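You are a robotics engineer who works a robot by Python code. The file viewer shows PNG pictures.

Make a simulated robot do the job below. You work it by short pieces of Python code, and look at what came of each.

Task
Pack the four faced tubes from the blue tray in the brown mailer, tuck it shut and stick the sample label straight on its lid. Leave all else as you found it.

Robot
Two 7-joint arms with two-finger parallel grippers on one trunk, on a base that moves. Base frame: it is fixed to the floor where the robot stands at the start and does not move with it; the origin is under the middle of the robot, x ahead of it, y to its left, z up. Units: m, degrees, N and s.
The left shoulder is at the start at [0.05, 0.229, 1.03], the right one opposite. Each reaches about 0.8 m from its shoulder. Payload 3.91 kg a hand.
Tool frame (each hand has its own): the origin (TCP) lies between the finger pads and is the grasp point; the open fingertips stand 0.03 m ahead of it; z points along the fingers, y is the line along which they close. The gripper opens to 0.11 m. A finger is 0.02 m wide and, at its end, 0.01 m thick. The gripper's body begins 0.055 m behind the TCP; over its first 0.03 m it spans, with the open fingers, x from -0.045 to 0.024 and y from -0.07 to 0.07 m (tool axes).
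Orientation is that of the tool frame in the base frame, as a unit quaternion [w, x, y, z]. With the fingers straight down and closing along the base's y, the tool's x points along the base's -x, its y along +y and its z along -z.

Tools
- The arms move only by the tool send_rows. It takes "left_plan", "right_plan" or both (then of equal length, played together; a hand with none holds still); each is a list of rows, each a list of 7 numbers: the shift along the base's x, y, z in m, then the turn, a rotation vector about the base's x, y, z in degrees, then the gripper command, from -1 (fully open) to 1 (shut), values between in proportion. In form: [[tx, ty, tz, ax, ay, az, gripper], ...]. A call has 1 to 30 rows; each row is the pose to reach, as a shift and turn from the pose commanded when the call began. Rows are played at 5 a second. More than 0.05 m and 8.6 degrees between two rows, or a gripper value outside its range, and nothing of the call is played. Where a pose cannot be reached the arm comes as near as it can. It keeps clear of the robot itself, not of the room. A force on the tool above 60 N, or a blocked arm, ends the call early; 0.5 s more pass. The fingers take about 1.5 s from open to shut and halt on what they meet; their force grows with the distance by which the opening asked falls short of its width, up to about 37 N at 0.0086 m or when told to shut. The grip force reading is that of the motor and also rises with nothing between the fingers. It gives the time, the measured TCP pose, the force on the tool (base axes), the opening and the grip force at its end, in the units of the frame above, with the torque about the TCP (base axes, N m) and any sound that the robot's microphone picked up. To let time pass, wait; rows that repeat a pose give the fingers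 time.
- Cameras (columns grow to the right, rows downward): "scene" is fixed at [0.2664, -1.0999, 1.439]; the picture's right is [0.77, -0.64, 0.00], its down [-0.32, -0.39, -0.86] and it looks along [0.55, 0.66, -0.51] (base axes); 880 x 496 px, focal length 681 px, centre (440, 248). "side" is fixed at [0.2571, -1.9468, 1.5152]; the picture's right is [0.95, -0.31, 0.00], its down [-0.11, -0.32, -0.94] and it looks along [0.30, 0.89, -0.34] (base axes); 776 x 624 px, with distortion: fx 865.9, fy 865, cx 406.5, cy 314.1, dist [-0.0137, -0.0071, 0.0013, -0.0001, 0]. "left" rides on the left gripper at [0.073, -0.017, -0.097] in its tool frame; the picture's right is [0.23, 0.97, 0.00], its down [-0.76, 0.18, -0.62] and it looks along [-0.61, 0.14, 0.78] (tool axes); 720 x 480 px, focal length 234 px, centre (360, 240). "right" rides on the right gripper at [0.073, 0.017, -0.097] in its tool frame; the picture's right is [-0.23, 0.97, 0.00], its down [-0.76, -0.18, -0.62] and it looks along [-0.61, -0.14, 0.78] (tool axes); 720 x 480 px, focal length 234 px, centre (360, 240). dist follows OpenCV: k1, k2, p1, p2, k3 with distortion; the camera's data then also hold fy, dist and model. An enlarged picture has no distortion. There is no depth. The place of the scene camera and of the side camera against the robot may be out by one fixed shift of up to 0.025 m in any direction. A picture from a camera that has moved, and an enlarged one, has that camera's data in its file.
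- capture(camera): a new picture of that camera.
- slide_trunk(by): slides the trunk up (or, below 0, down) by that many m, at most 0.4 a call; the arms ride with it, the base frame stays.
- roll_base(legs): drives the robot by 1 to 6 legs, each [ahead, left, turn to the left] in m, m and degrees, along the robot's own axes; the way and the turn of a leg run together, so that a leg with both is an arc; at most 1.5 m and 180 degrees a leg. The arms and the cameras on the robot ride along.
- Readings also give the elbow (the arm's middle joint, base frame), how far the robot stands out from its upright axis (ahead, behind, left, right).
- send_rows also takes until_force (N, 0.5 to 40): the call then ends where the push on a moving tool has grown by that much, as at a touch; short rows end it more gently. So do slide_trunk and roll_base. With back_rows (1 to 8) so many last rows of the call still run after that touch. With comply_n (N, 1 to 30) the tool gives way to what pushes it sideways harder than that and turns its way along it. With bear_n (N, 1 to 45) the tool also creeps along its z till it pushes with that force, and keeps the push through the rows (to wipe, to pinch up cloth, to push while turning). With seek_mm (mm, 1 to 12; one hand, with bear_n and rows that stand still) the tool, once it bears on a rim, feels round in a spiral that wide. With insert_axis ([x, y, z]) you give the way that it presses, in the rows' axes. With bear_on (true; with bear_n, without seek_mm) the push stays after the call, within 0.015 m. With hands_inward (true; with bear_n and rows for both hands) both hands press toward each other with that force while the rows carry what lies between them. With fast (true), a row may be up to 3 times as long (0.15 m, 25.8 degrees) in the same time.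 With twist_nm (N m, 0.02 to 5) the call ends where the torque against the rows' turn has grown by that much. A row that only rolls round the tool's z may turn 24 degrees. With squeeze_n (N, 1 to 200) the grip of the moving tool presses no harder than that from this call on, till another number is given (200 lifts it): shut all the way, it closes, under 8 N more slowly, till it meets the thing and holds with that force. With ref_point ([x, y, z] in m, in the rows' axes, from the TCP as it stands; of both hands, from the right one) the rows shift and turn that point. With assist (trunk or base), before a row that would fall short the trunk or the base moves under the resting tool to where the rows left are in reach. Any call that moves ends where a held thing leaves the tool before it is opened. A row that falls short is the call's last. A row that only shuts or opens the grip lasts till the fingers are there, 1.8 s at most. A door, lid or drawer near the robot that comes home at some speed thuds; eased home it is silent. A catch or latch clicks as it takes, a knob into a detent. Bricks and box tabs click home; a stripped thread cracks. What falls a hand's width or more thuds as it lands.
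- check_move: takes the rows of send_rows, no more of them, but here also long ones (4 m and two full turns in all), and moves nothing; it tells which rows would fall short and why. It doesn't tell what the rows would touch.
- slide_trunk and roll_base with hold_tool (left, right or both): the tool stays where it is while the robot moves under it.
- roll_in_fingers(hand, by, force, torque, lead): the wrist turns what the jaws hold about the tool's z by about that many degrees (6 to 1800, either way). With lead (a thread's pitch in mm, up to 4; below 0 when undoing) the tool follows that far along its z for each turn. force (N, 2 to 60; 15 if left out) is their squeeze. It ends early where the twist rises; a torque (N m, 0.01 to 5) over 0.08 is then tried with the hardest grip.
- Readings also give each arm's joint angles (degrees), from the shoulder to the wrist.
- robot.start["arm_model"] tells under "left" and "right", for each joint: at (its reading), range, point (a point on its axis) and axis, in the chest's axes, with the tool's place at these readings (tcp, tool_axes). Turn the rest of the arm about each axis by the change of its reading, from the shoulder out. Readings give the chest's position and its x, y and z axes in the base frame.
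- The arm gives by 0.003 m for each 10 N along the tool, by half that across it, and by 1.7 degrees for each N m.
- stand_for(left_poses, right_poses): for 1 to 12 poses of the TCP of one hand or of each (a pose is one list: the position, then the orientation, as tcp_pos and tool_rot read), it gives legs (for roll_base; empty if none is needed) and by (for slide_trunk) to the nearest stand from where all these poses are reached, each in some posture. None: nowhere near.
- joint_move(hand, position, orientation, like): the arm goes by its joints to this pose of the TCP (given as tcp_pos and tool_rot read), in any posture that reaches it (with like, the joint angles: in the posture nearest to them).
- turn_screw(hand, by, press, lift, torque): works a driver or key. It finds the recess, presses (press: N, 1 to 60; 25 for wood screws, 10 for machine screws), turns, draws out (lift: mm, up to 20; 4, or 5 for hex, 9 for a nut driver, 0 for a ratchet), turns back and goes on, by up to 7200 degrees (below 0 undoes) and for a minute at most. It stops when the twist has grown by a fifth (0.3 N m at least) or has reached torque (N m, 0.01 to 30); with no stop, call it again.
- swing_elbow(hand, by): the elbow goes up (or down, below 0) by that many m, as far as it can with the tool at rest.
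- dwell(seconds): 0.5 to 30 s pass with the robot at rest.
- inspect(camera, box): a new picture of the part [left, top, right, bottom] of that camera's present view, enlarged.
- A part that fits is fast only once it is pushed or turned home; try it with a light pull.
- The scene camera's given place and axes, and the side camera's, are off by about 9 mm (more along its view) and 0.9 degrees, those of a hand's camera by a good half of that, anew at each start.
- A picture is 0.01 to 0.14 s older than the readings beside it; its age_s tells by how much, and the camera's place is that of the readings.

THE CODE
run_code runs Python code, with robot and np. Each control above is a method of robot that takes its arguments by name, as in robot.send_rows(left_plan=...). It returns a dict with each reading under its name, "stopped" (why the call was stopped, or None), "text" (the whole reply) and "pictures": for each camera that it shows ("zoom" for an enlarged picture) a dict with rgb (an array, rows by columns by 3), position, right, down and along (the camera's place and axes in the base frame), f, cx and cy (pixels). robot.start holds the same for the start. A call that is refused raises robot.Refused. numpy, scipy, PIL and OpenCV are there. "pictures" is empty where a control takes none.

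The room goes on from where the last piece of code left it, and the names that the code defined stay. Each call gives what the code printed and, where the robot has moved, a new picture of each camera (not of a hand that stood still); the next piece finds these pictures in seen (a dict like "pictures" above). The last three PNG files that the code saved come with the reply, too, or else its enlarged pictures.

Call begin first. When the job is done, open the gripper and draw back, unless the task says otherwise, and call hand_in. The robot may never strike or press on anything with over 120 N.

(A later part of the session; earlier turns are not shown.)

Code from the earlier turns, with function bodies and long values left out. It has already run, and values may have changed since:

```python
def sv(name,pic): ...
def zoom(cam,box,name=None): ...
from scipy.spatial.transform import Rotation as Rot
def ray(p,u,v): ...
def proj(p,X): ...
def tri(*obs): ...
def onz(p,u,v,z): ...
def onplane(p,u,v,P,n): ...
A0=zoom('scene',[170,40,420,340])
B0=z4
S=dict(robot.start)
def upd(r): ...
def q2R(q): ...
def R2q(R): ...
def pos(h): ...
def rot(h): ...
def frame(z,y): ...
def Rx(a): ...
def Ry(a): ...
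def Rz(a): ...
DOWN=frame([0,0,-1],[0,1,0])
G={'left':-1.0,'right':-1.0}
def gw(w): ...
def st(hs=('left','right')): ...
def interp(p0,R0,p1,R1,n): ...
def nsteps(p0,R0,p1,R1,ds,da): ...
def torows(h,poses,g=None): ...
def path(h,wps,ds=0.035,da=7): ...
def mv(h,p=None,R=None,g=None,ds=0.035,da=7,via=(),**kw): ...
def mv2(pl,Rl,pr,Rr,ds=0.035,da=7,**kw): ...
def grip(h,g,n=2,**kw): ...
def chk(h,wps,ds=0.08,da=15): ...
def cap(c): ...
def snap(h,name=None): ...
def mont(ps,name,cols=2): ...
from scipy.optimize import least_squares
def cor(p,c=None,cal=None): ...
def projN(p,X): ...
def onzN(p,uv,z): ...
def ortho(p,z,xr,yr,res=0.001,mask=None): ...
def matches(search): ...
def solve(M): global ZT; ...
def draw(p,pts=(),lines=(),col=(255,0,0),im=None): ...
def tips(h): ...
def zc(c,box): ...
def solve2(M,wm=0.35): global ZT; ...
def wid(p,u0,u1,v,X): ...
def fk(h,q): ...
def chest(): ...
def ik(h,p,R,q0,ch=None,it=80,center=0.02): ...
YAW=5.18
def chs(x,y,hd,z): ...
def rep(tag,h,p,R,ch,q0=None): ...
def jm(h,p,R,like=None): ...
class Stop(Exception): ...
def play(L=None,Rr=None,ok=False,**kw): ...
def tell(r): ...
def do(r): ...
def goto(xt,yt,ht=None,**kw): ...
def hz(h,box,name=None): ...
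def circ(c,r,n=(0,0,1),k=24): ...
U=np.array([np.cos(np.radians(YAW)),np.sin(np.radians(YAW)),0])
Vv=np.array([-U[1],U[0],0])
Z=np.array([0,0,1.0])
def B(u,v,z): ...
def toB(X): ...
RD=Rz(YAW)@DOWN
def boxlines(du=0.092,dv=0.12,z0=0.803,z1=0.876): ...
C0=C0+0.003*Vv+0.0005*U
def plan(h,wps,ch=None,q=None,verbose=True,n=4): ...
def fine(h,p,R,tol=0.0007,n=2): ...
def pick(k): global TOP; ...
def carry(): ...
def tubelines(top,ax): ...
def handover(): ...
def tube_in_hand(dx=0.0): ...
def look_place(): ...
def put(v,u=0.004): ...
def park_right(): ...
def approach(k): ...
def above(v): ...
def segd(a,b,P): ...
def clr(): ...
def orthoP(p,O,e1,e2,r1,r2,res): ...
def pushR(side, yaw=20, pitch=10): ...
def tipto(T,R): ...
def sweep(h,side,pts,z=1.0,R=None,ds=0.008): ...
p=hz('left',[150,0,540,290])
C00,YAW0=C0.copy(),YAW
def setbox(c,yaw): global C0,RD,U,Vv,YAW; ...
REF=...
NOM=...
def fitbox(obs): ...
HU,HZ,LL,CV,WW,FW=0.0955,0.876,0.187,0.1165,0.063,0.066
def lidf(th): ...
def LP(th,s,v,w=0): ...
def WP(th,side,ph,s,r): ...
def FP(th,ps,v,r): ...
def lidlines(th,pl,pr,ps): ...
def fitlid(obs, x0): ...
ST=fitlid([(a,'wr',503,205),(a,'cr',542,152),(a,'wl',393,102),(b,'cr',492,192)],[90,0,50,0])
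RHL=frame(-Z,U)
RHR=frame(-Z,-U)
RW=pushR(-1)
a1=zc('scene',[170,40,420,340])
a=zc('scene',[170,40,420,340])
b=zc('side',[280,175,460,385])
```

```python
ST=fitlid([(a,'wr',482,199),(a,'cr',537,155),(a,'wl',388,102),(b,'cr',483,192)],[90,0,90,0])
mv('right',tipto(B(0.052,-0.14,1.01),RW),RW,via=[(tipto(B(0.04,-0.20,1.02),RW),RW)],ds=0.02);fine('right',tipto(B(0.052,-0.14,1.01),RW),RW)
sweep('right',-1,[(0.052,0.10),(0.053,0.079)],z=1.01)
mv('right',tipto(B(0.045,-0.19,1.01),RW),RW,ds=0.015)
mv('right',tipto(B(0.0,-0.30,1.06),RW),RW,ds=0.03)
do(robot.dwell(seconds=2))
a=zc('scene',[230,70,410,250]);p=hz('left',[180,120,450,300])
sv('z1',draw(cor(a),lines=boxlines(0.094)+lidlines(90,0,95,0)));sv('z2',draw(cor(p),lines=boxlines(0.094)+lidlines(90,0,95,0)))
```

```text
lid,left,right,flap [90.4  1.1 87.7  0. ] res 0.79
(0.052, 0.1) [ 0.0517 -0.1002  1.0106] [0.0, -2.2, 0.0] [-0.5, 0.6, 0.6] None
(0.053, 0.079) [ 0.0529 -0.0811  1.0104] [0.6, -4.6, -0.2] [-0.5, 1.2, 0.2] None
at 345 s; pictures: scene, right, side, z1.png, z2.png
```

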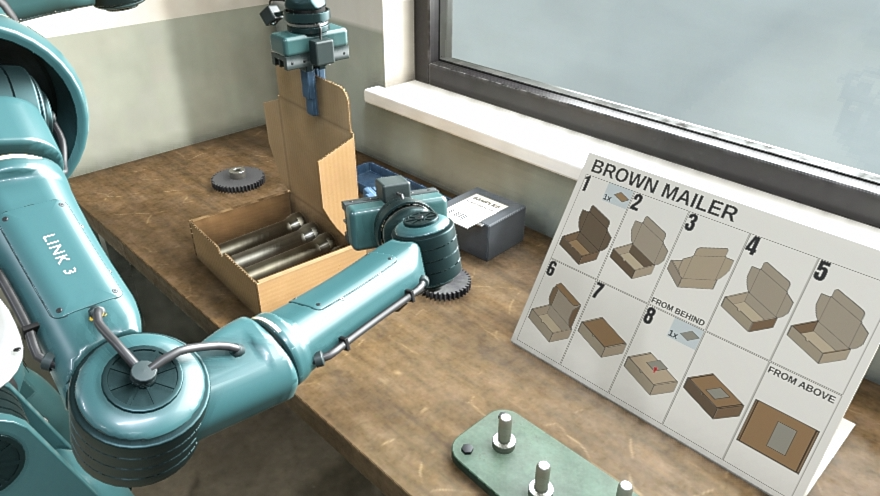

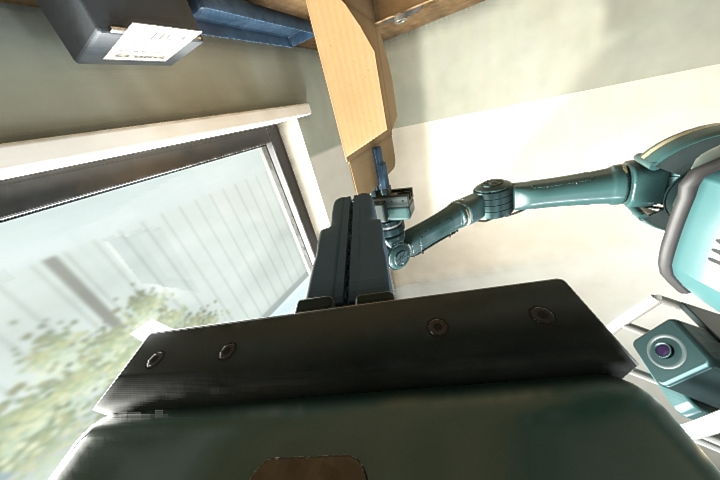

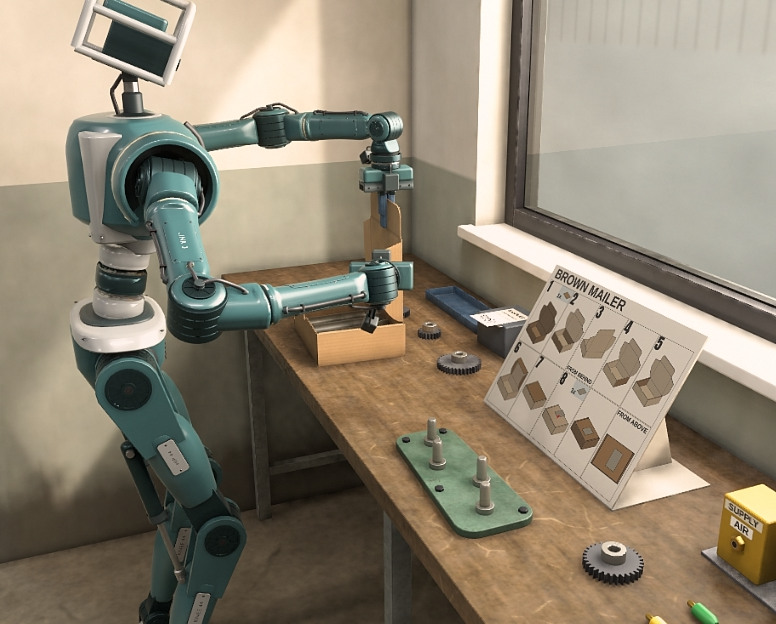

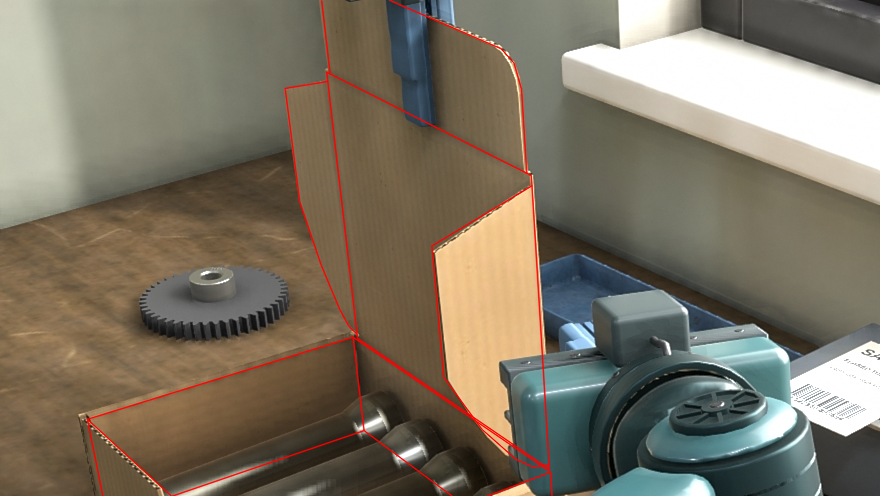

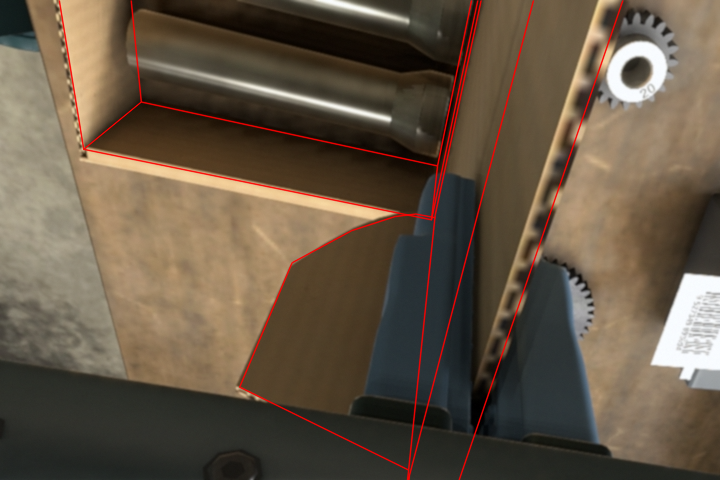

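```python
grip('left',gw(0.04),n=3)
mv('left',B(HU,-0.01,1.19),RHL,ds=0.02)
RWL=pushR(1)
wl=[(B(0.03,0.15,1.19),Rz(-70)@Ry(-25)@DOWN),(tipto(B(0.03,0.24,1.03),RWL),RWL)]
wr=[(B(0.0,-0.2,1.18),Rz(75)@Ry(-35)@DOWN),(B(0.06,-0.05,1.19),RHR),(B(HU,0.04,1.18),RHR)]
plan('left',wl+[(tipto(B(0.135,0.215,1.01),RWL),RWL),(tipto(B(0.053,0.08,1.01),RWL),RWL)])
plan('right',wr+[(B(HU,0.04,1.094),RHR)])
mv('left',*wl[-1],via=wl[:-1],g=1.0)
st(['left'])
mv('right',*wr[-1],via=wr[:-1],g=gw(0.04))
st()
```

```text
left [0.725 0.033 1.19 ] err 0.0000 m 32 [100.  47. -80.  95. 109. -83. -25.] el [0.477 0.294 1.276] wr [0.697 0.108 1.362]
left [0.713 0.15  1.035] err 0.0000 m 11 [ 36.  63. -46.  83. 153. -62. -95.] el [0.352 0.34  1.121] wr [0.647 0.325 1.068]
left [0.819 0.126 1.015] err 0.0000 m 36 [ 47.  36. -33.  52. 128. -75. -89.] el [0.457 0.254 1.072] wr [0.753 0.302 1.048]
left [ 0.738 -0.009  1.015] err 0.0000 m 49 [ 26.  37. -30.  93. 115. -53. -71.] el [0.386 0.253 1.017] wr [0.672 0.166 1.048]
right [ 0.699 -0.318  1.18 ] err 0.0000 m 24 [ 64.  54. -36. 114.  98. -91. -14.] el [ 0.521 -0.619  1.164] wr [ 0.671 -0.423  1.336]
right [ 0.757 -0.167  1.19 ] err 0.0000 m 11 [ 102.   14.  -81.   73.   98. -104.  -25.] el [ 0.621 -0.424  1.302] wr [ 0.757 -0.167  1.38 ]
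right [ 0.792 -0.077  1.18 ] err 0.0000 m 15 [106.  -8. -93.  41. 104. -99. -36.] el [ 0.605 -0.307  1.319] wr [ 0.792 -0.077  1.37 ]
right [ 0.792 -0.077  1.094] err 0.0000 m 18 [ 99.  -5. -97.  49. 101. -90. -32.] el [ 0.618 -0.322  1.279] wr [ 0.792 -0.077  1.284]
left p [0.7134 0.1519 1.0353] z [ 0.339 -0.925 -0.171] y [ 0.939  0.344 -0.004] F [-0.3, 0.5, 1.2] T [0.02, 0.0, 0.03] w 0.0001 gf 28.7 
   q [41.9, 65.1, -54.3, 81.8, 158.1, -61.6, -97.9] el [0.3547, 0.3447, 1.1355]
t 350.8 stopped None base [0.2499, -0.1734, 5.4] chest [0.2474, -0.1719, 1.2341]
left p [0.7135 0.1514 1.035 ] z [ 0.339 -0.924 -0.174] y [ 0.938  0.345 -0.004] F [0.0, -0.1, -0.2] T [0.02, -0.05, 0.01] w 0.0001 gf 28.1 
   q [39.8, 64.2, -51.6, 81.5, 156.2, -62.0, -97.0] el [0.3539, 0.3394, 1.1312]
right p [ 0.7942 -0.0785  1.1812] z [ 0.006 -0.006 -1.   ] y [-1.    -0.011 -0.006] F [0.0, -0.9, 0.4] T [0.01, 0.04, 0.0] w 0.0404 gf 0.1 
   q [101.8, -7.5, -82.4, 41.4, 92.8, -102.7, -35.4] el [0.6125, -0.3056, 1.3027]
t 354.4 stopped None base [0.2499, -0.1734, 5.4] chest [0.247, -0.1722, 1.2393]
at 354 s; pictures: scene, right, left, side
```

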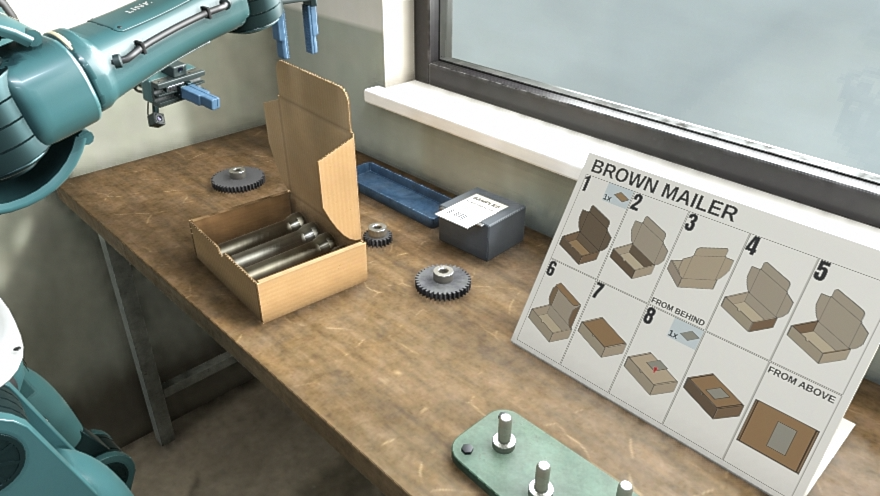

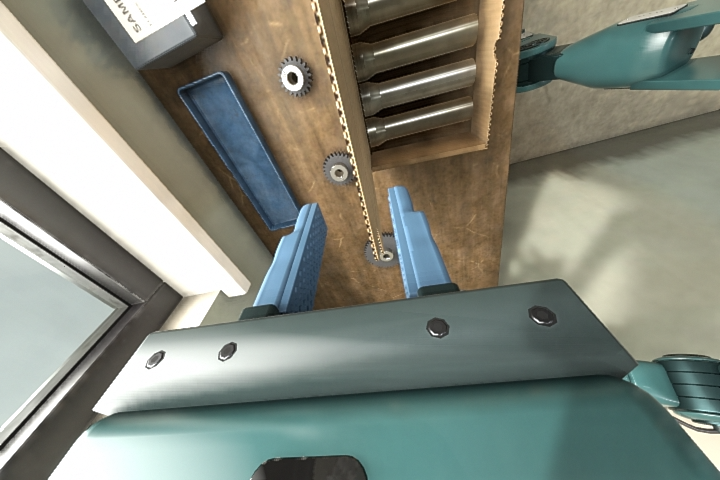

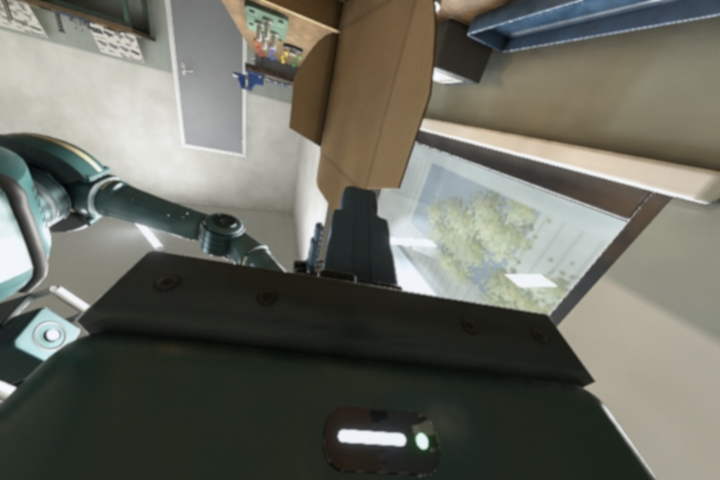

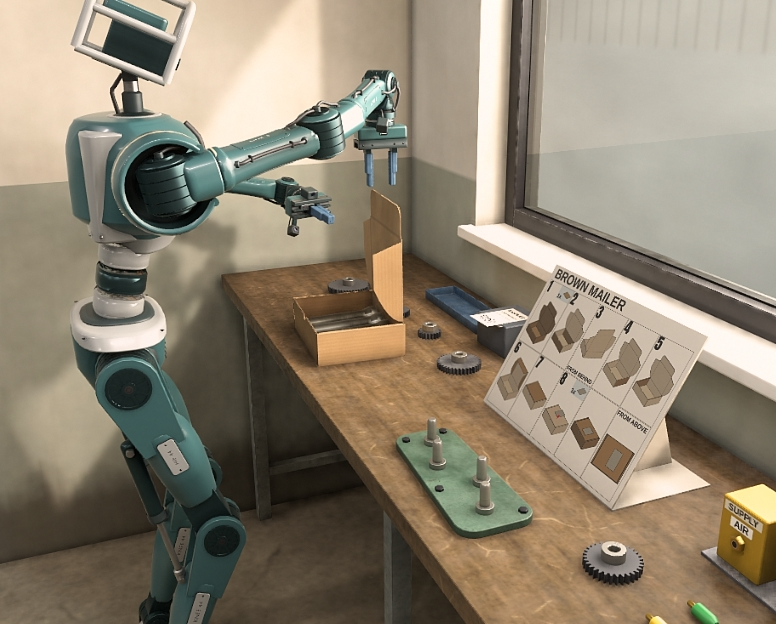

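```python
mv('right',B(HU,0.07,1.096),RHR,via=[(B(HU,0.055,1.15),RHR)],ds=0.02);fine('right',B(HU,0.07,1.095),RHR)
grip('right',1.0,n=3,squeeze_n=36);st(['right'])
mv('left',tipto(B(0.128,0.157,1.01),RWL),RWL,via=[(tipto(B(0.135,0.22,1.01),RWL),RWL)],ds=0.02)
fine('left',tipto(B(0.128,0.157,1.01),RWL),RWL)
st(['left'])
sweep('left',1,[(0.095,0.161),(0.068,0.152),(0.053,0.132),(0.052,0.10)],z=1.01)
a1=zc('scene',[170,40,420,340]);sv('z3',draw(cor(a1),lines=boxlines(0.094)+lidlines(90,112,94,0)))
```

```text
right p [ 0.7911 -0.0458  1.0938] z [-0.003 -0.003 -1.   ] y [-1.    -0.011  0.003] F [0.6, 0.7, -0.1] T [-0.02, 0.0, -0.07] w 0.0022 gf 36.8 
   q [94.1, -12.3, -86.6, 38.1, 90.6, -95.0, -34.7] el [0.6078, -0.2817, 1.2566]
t 358.3 stopped None base [0.2499, -0.1734, 5.4] chest [0.2473, -0.1725, 1.2368]
left p [0.8128 0.0676 1.0156] z [ 0.347 -0.922 -0.171] y [0.936 0.351 0.009] F [-0.4, 0.8, 0.0] T [-0.01, 0.0, -0.02] w 0.0001 gf 29.2 
   q [46.8, 39.9, -46.5, 64.3, 137.1, -61.5, -89.2] el [0.4471, 0.2653, 1.0738]
t 361.8 stopped None base [0.2499, -0.1734, 5.4] chest [0.2486, -0.1716, 1.2357]
(0.095, 0.161) [0.0944 0.1603 1.0093] [3.1, -0.7, 1.0] [-1.5, 0.9, 0.4] None
(0.068, 0.152) [0.0704 0.1535 1.0106] [3.7, 0.7, 0.6] [-2.4, 1.5, -0.4] None
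(0.053, 0.132) [0.053  0.1331 1.0098] [2.4, 2.6, 0.9] [-2.5, 1.3, 0.9] None
(0.052, 0.1) [0.0517 0.1021 1.0095] [1.3, 4.4, 0.3] [-0.9, 0.8, 0.5] None
at 369 s; pictures: scene, right, left, side, z3.png
```

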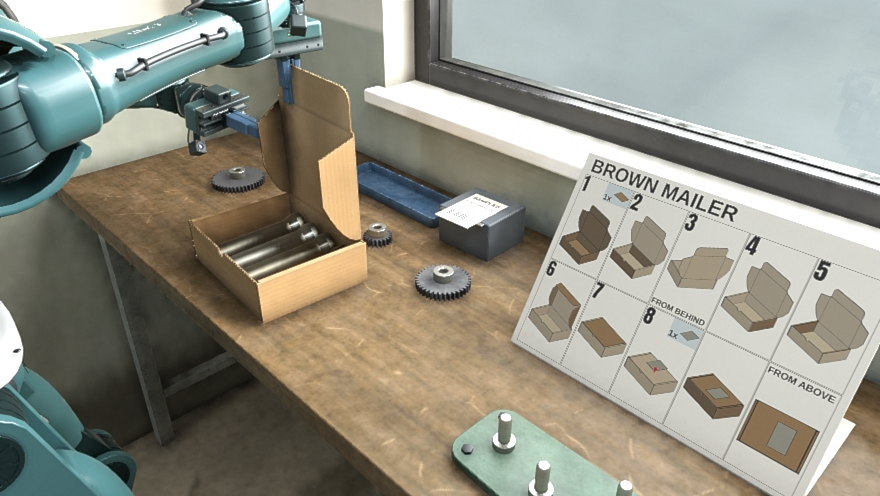

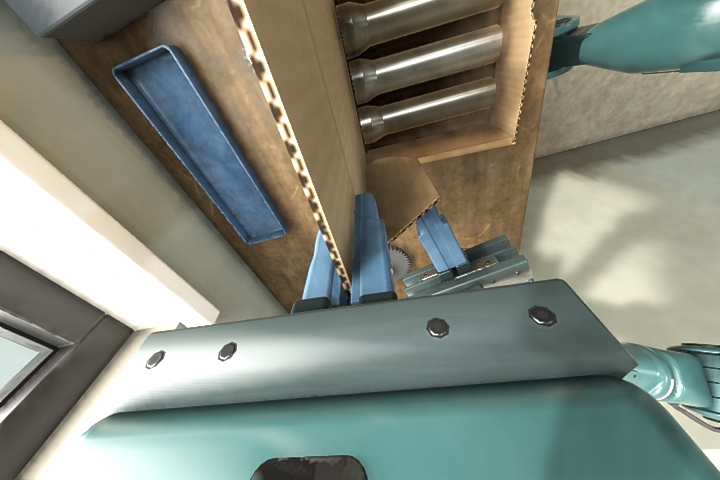

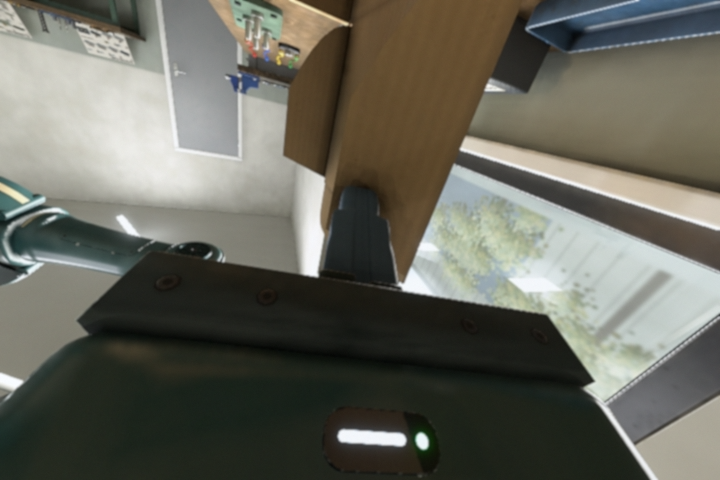

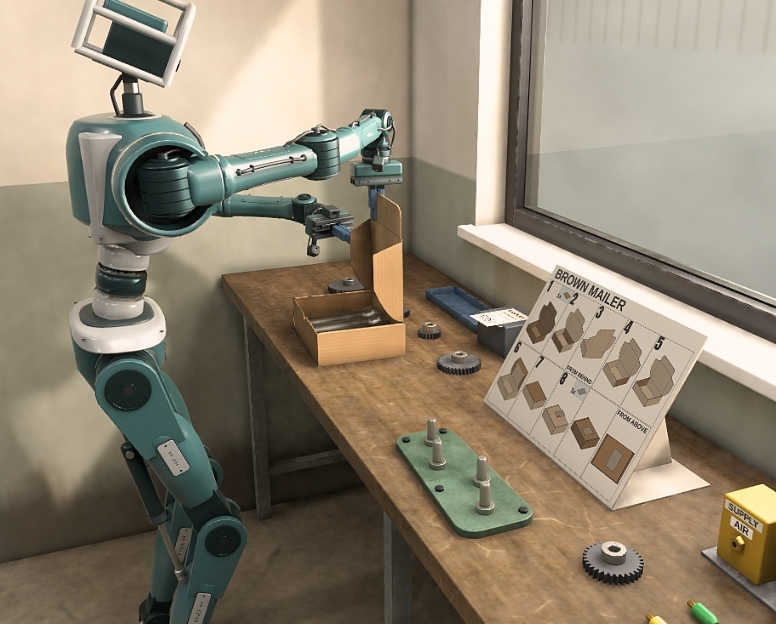

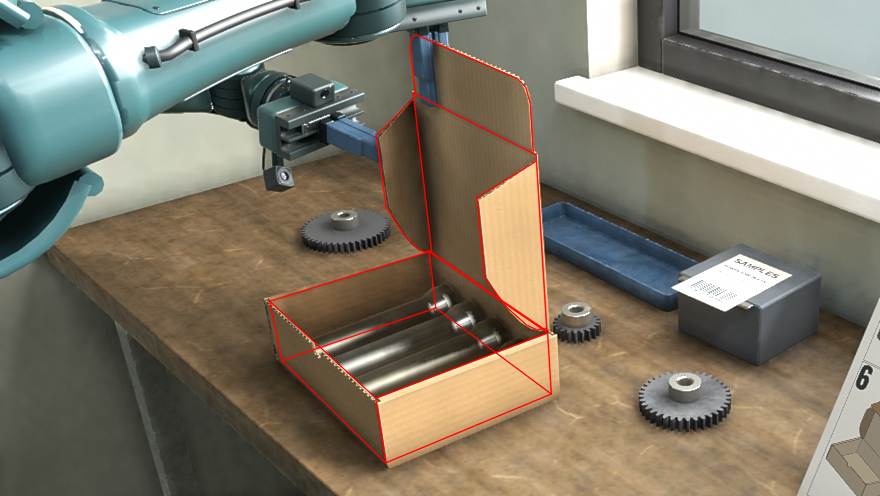

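```python
sweep('left',1,[(0.053,0.078)],z=1.01)
do(robot.dwell(seconds=0.5))
mv('left',tipto(B(0.045,0.19,1.01),RWL),RWL,ds=0.015)
do(robot.dwell(seconds=2))
a=zc('scene',[230,70,410,250]);p=hz('right',[300,90,540,250])
sv('z1',draw(cor(a),lines=boxlines(0.094)+lidlines(90,94,94,0)));sv('z2',draw(cor(p),lines=boxlines(0.094)+lidlines(90,94,94,0)))
```

```text
(0.053, 0.078) [0.0518 0.0761 1.0092] [-1.0, 5.9, 0.1] [0.3, -1.0, -0.8] None
at 374 s; pictures: scene, left, side, z1.png, z2.png
```

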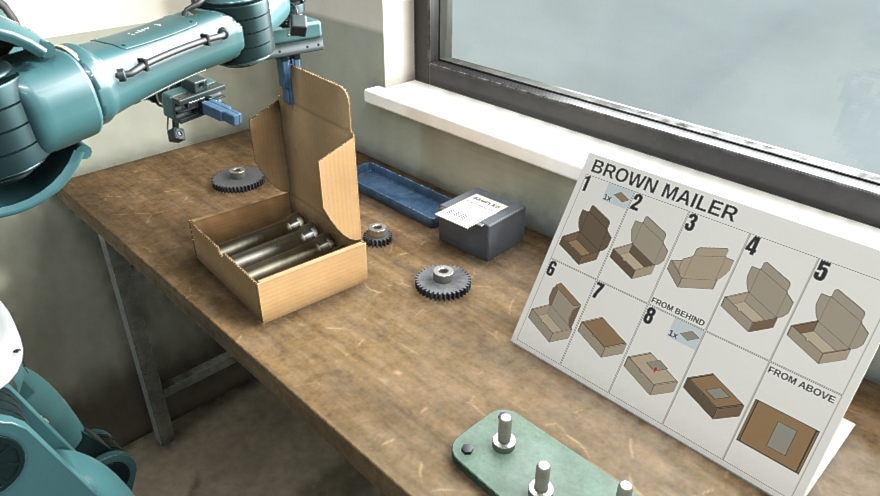

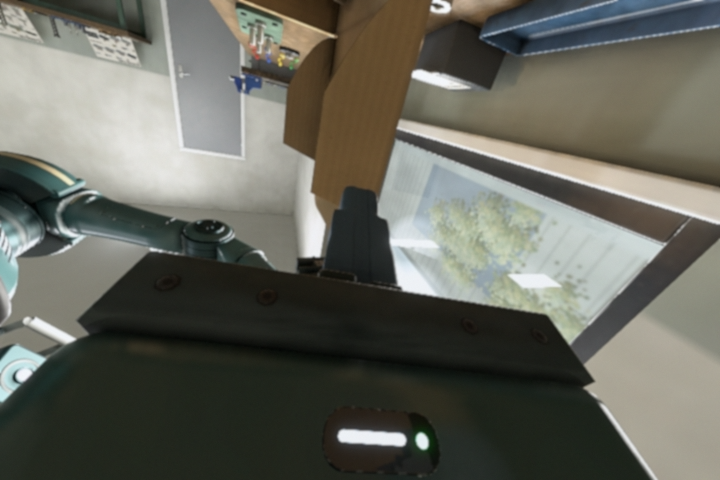

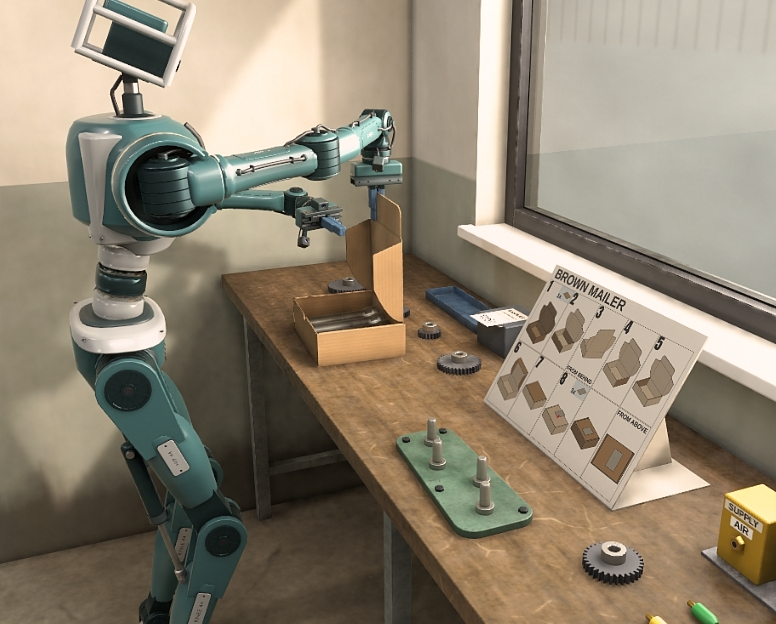

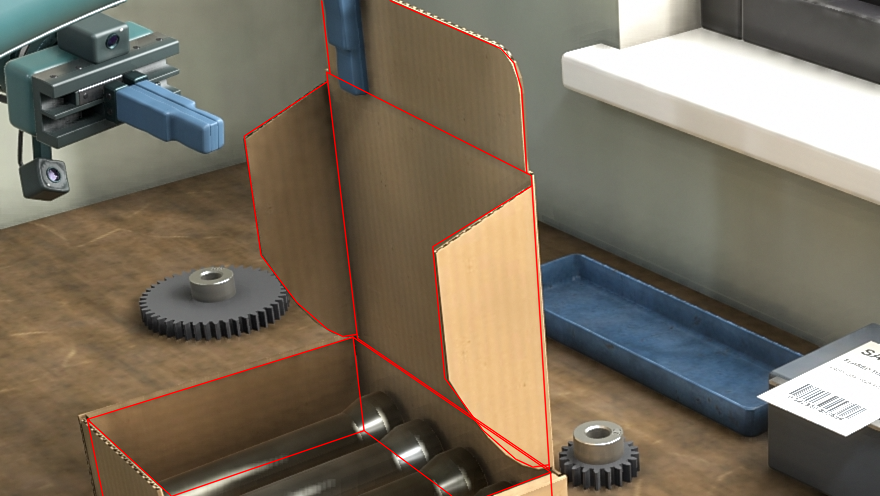

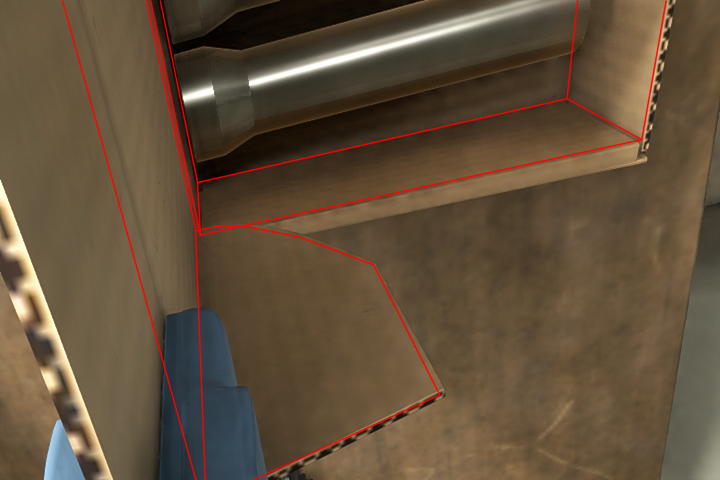

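```python
def Rv(a): return Rot.from_rotvec(Vv*np.radians(a)).as_matrix()
def flap_pose(th,ps,r=0.046,v=-0.01):
    return FP(th,ps,v,r),Rv(-(ps+90-th))@RHR
grip('right',gw(0.02),n=3)
mv('right',*flap_pose(90,0),ds=0.015);fine('right',*flap_pose(90,0))
seq=[(90+15*min(1,ps/90),ps) for ps in (30,60,90,105,122)]
plan('right',[flap_pose(*s) for s in seq])
P=[flap_pose(90+15*min(1,ps/90),ps) for ps in np.linspace(8,122,15)]
print(robot.check_move(right_plan=torows('right',P))['text'])
st(['right'])
```

```text
right [ 0.789 -0.127  1.104] err 0.0000 m 33 [100.  13. -96.  86.  75. -82. -10.] el [ 0.626 -0.417  1.287] wr [ 0.709 -0.128  1.276]
right [ 0.789 -0.127  1.09 ] err 0.0000 m 34 [  99.   14. -105.  101.   46.  -81.   11.] el [ 0.627 -0.42   1.282] wr [ 0.644 -0.128  1.212]
right [ 0.796 -0.127  1.069] err 0.0000 m 24 [  91.   11. -113.  103.   12.  -91.   24.] el [ 0.631 -0.405  1.235] wr [ 0.613 -0.129  1.118]
right [ 0.795 -0.127  1.057] err 0.0000 m 18 [  80.   10. -113.   99.  -12.  -97.   23.] el [ 0.625 -0.404  1.175] wr [ 0.605 -0.129  1.057]
right [ 0.797 -0.127  1.043] err 0.0000 m 19 [  65.   11. -107.   88.  -41.  -96.   20.] el [ 0.6   -0.407  1.102] wr [ 0.615 -0.129  0.988]
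every row is in reach
right p [ 0.7917 -0.1261  1.1078] z [ 0.004  0.004 -1.   ] y [-1.    -0.02  -0.004] F [-0.7, 0.3, 1.0] T [-0.02, 0.04, 0.04] w 0.0202 gf 0.2 
   q [94.8, 5.9, -85.6, 61.1, 91.7, -96.2, -30.3] el [0.6284, -0.3755, 1.2656]
t 377.9 stopped None base [0.2499, -0.1734, 5.4] chest [0.2496, -0.171, 1.2368]
at 378 s; pictures: scene, right, side
```

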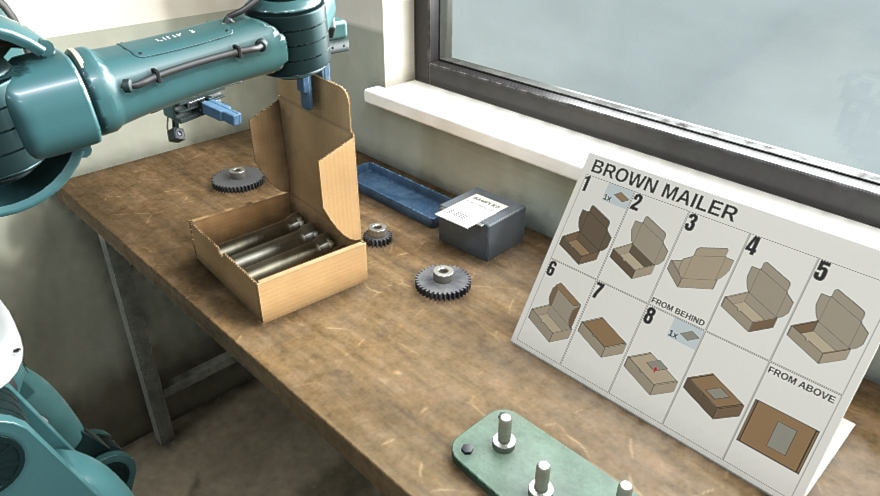

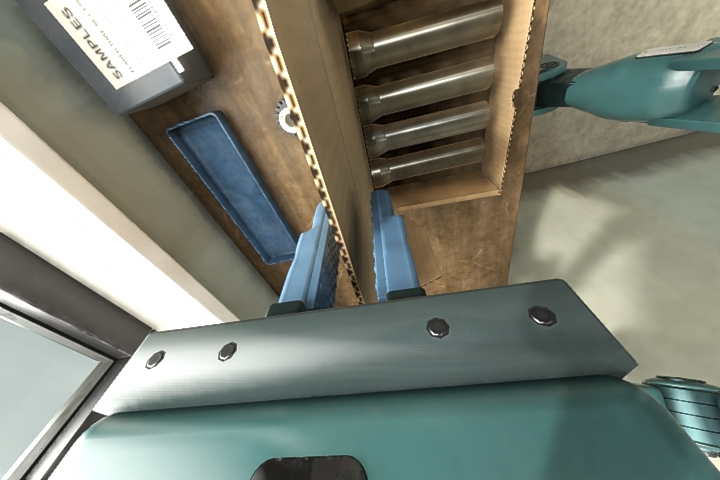

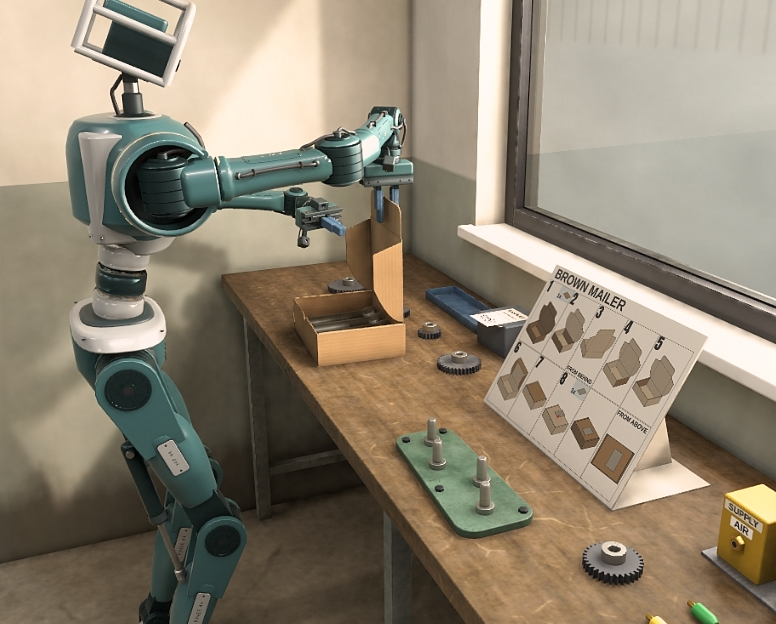

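```python
grip('right',1.0,n=3,squeeze_n=20)
thf=lambda ps:90+15*min(1,ps/90)
def foldflap(p0,p1):
    P=[flap_pose(thf(ps),ps) for ps in np.linspace(p0,p1,int(abs(p1-p0)/4)+2)[1:]]
    r=play(None,P,until_force=12)
    print(p1,(pos('right')-P[-1][0]).round(4),S['right_force'],S['right_wrist_torque'],r['stopped'])
    if r['stopped']: raise Stop('force')
foldflap(0,30);foldflap(30,60);foldflap(60,85);foldflap(85,100)
b=zc('side',[280,175,460,385]);sv('z1',draw(cor(b),lines=boxlines(0.094)+lidlines(105,94,94,100)))
p=snap('left');sv('z2',draw(cor(p),lines=boxlines(0.094)+lidlines(105,94,94,100)))
```

```text
30 [-0.0025 -0.0006  0.0023] [-1.2, 1.9, 3.9] [0.0, 0.29, -0.02] None
60 [ 0.0025 -0.0005  0.0017] [-0.9, 1.8, 5.9] [0.02, 0.05, 0.0] None
85 [ 0.0004 -0.0003  0.0017] [-0.1, -1.2, 8.9] [0.06, -0.16, 0.3] None
100 [0.0001 0.0007 0.0024] [1.5, -2.3, 16.7] [0.01, -0.47, 0.35] None
at 387 s; pictures: scene, right, side, z1.png, z2.png
```

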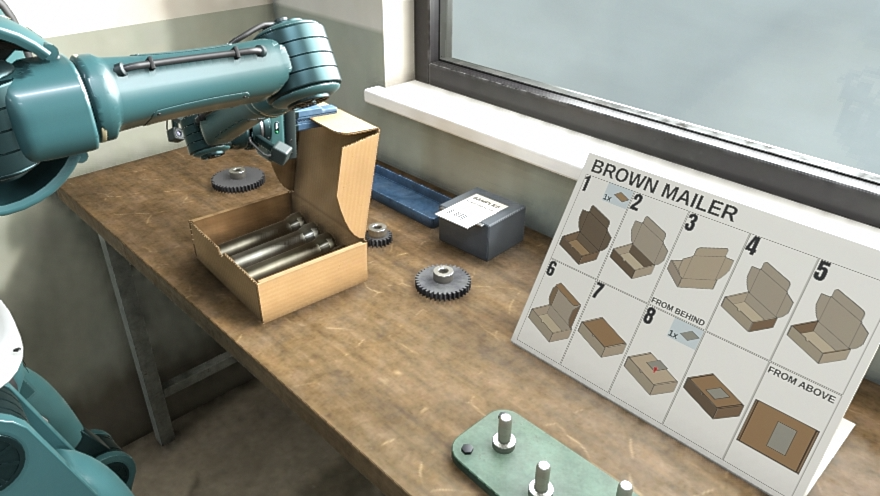

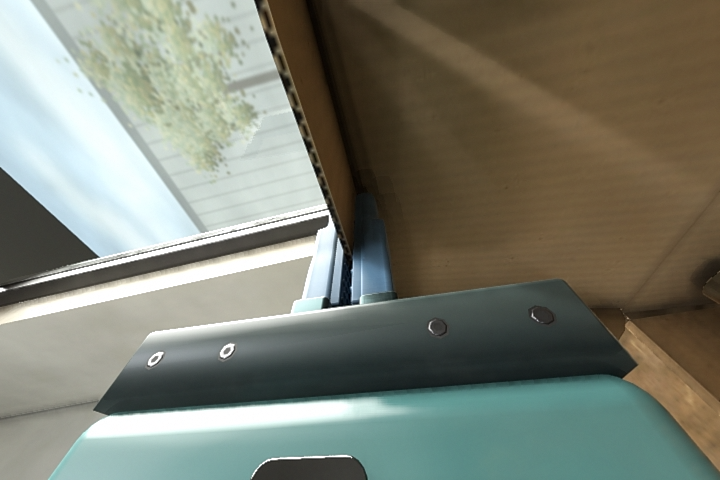

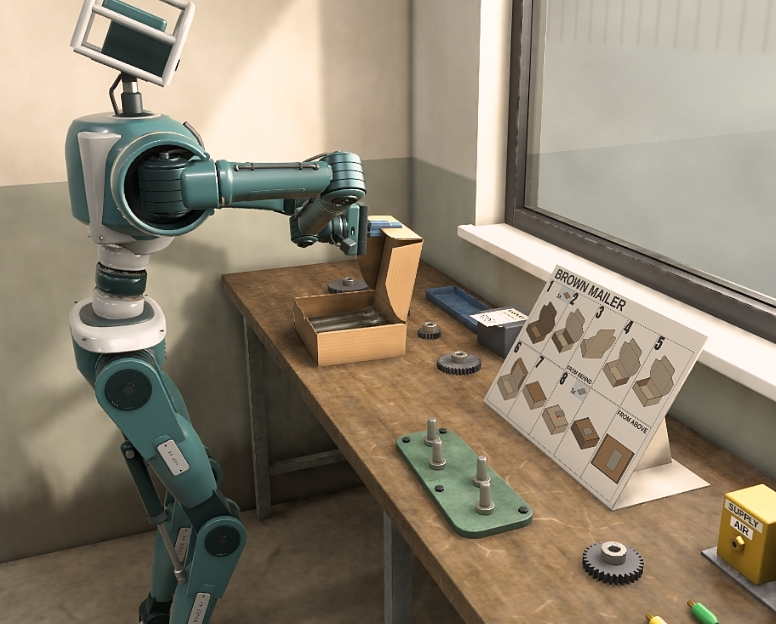

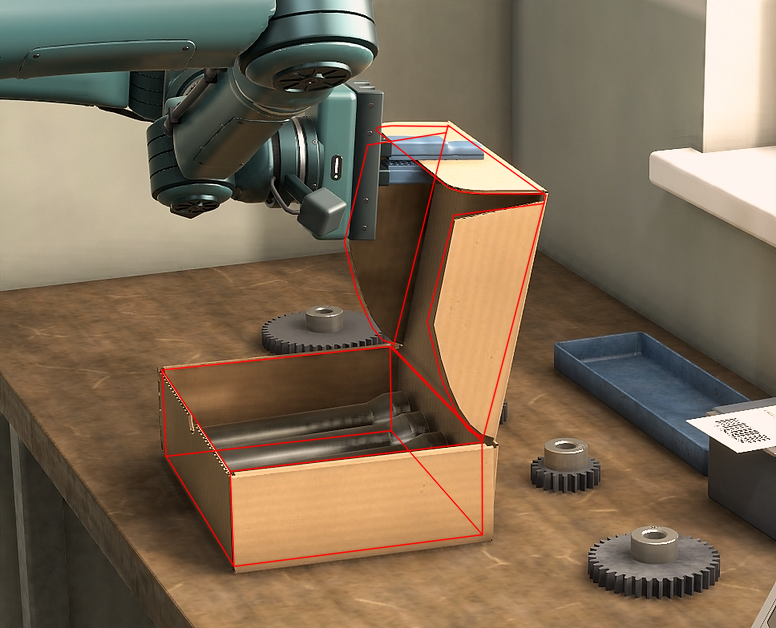

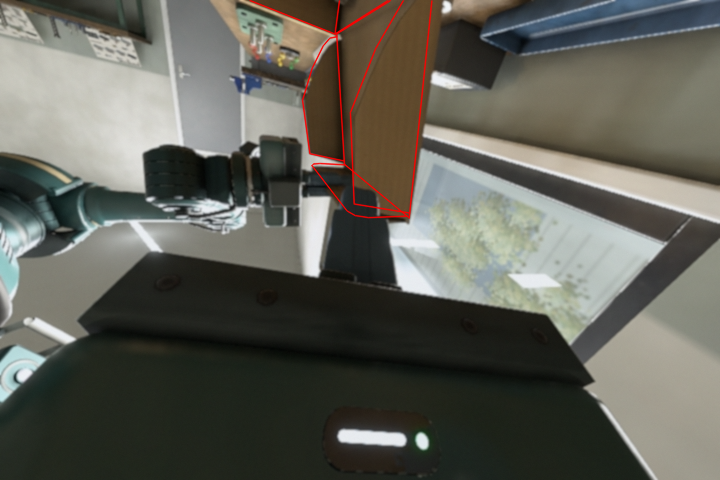

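```python
def rel(h,d=(0,0,0),rv=(0,0,0),n=1,**kw):
    rows=[[*[float(x*k/n) for x in d],*[float(x*k/n) for x in rv],float(G[h])] for k in range(1,n+1)]
    r=upd(robot.send_rows(**{h+'_plan':rows},**kw));tell(r)
    if r['stopped'] and 'until_force' not in kw: raise Stop(r['stopped'])
    return r
def F(h): return np.array(S[h+'_force'],float)
def relieve(h,target=3):
    for _ in range(3):
        do(robot.dwell(seconds=0.5));f=F(h)[2]
        if abs(f-target)<2: break
        rel(h,(0,0,(f-target)*0.00022))
    print('Fz',F(h),S[h+'_wrist_torque'],toB(pos(h)+0.046*rot(h)[:,2]),'pitch',np.degrees(np.arcsin(rot(h)[2,2])))
relieve('right')
for k in range(3):
    rel('right',(0,0,0),-6*Vv,n=2,ref_point=[float(x) for x in 0.046*rot('right')[:,2]])
    relieve('right')
b=zc('side',[340,190,450,290]);sv('z1',b)
a=zc('scene',[270,80,410,200]);sv('z2',a)
```

```text
Fz [ 0.3 -0.9  7.1] [0.02, -0.2, 0.22] [ 0.1434 -0.0097  1.0591] pitch -5.386146498527915
Fz [ 0.8 -0.5  4. ] [-0.01, -0.06, 0.22] [ 0.1439 -0.0094  1.0599] pitch 0.057751319233372705
Fz [-0.3 -0.6  3.9] [-0.04, -0.06, 0.2] [ 0.1427 -0.0109  1.06  ] pitch 6.187812009497772
Fz [-1.4 -2.8  1.9] [-0.04, 0.04, 0.25] [ 0.1431 -0.011   1.0591] pitch 12.059417257396046
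at 397 s; pictures: scene, right, side, z1.png, z2.png
```

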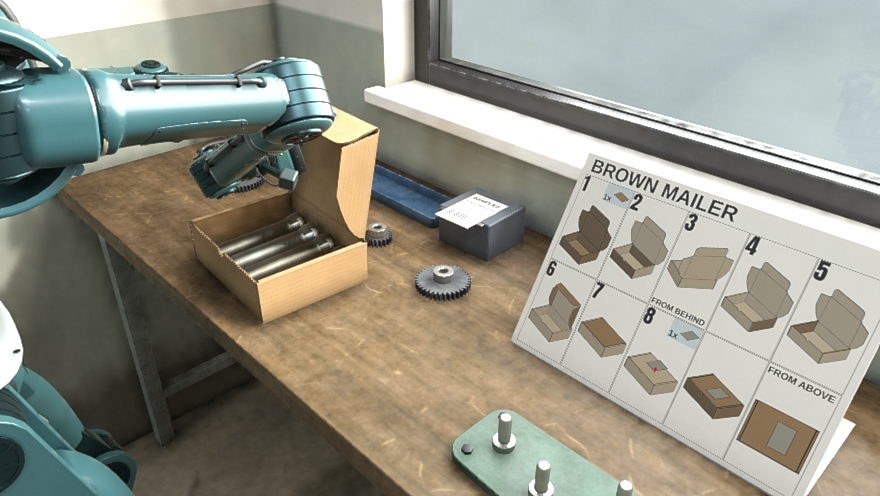

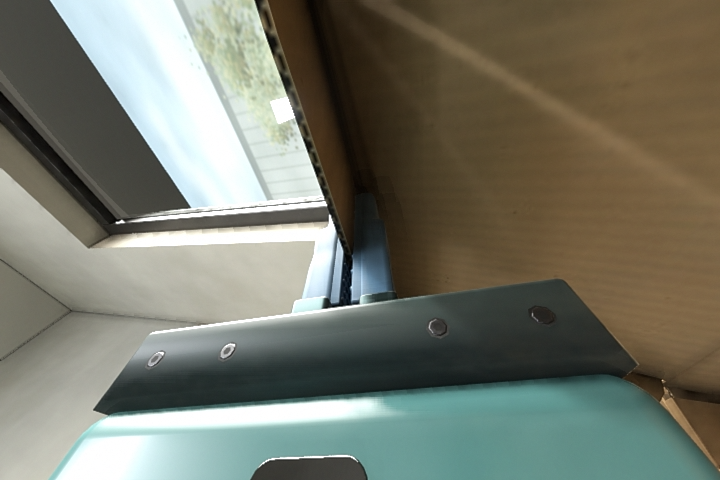

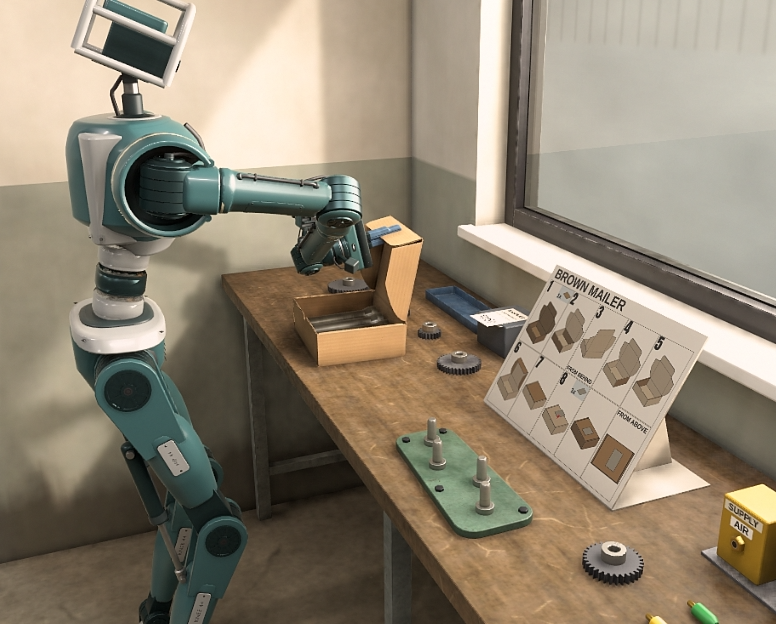

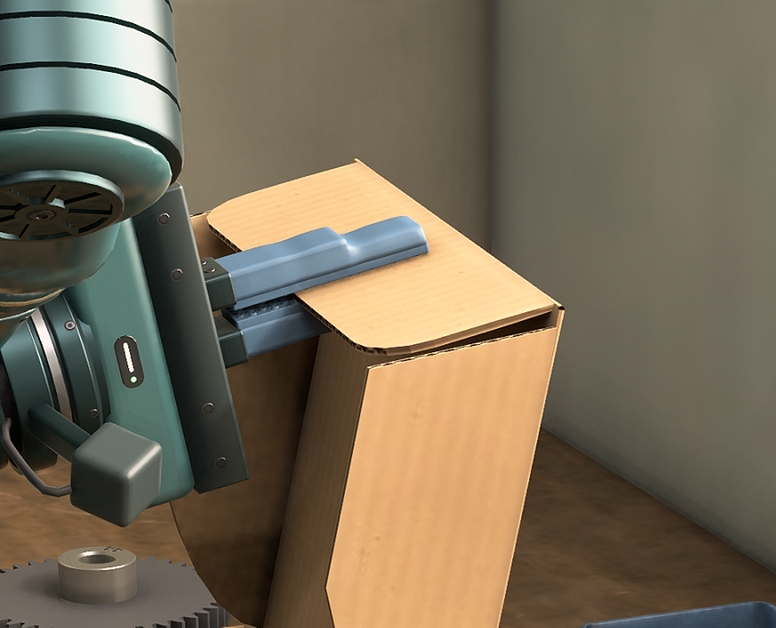

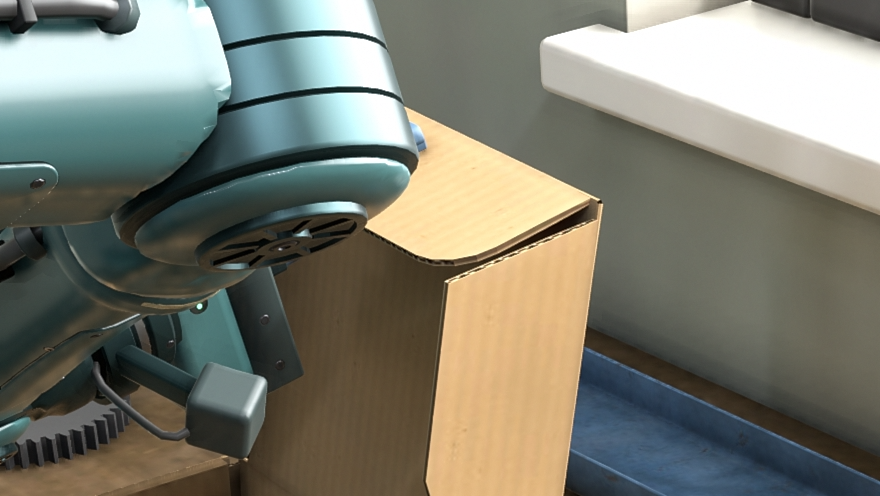

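```python
rel('right',(0,0,0),-6*Vv,n=3,ref_point=[float(x) for x in 0.046*rot('right')[:,2]])
relieve('right')
b=zc('side',[340,190,450,290]);sv('z3',b)
for k in range(3):
    rel('right',(0,0,0),11*Vv,n=3,ref_point=[float(x) for x in 0.046*rot('right')[:,2]])
    relieve('right',1)
grip('right',gw(0.035),n=3)
mv('right',pos('right')-0.06*U+[0,0,-0.005],Rv(-90)@RHR,ds=0.012,da=4)
mv('right',B(-0.03,-0.08,1.07),Rz(25)@Rv(-90)@RHR,ds=0.02)
do(robot.dwell(seconds=1))
b=zc('side',[280,175,460,385]);sv('z1',draw(cor(b),lines=boxlines(0.094)+lidlines(95,94,94,86)))
st()
```

```text
Fz [-1.9 -1.5  2.8] [0.0, 0.03, 0.19] [ 0.144  -0.0107  1.0596] pitch 18.009611716001093
Fz [-1.  -1.5  2.9] [-0.01, 0.0, 0.26] [ 0.143  -0.0097  1.0604] pitch 7.223188210886634
Fz [ 0.5 -2.9  0.3] [-0.01, 0.0, 0.3] [ 0.1436 -0.0101  1.0598] pitch -4.411239789887655
Fz [-0.7 -2.9  0.6] [0.13, -0.04, 0.3] [ 0.1441 -0.0097  1.0604] pitch -14.819223530828591
left p [0.7286 0.0976 1.0165] z [ 0.346 -0.922 -0.174] y [0.937 0.35  0.008] F [-0.7, 0.3, -0.1] T [0.02, -0.01, 0.01] w 0.0001 gf 28.9 
   q [32.9, 54.9, -41.6, 83.8, 143.4, -57.4, -91.0] el [0.3677, 0.3198, 1.0912]
right p [ 0.666  -0.1969  1.0696] z [ 0.904  0.428 -0.002] y [-0.004  0.004 -1.   ] F [0.3, -0.2, 0.0] T [0.03, -0.01, 0.0] w 0.0343 gf 0.1 
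   q [82.2, 35.4, -125.5, 135.0, -35.4, -88.6, 22.3] el [0.5912, -0.5355, 1.1931]
t 410.4 stopped None base [0.2499, -0.1734, 5.4] chest [0.2479, -0.1709, 1.2419]
at 410 s; pictures: scene, right, side, z3.png, z1.png
```

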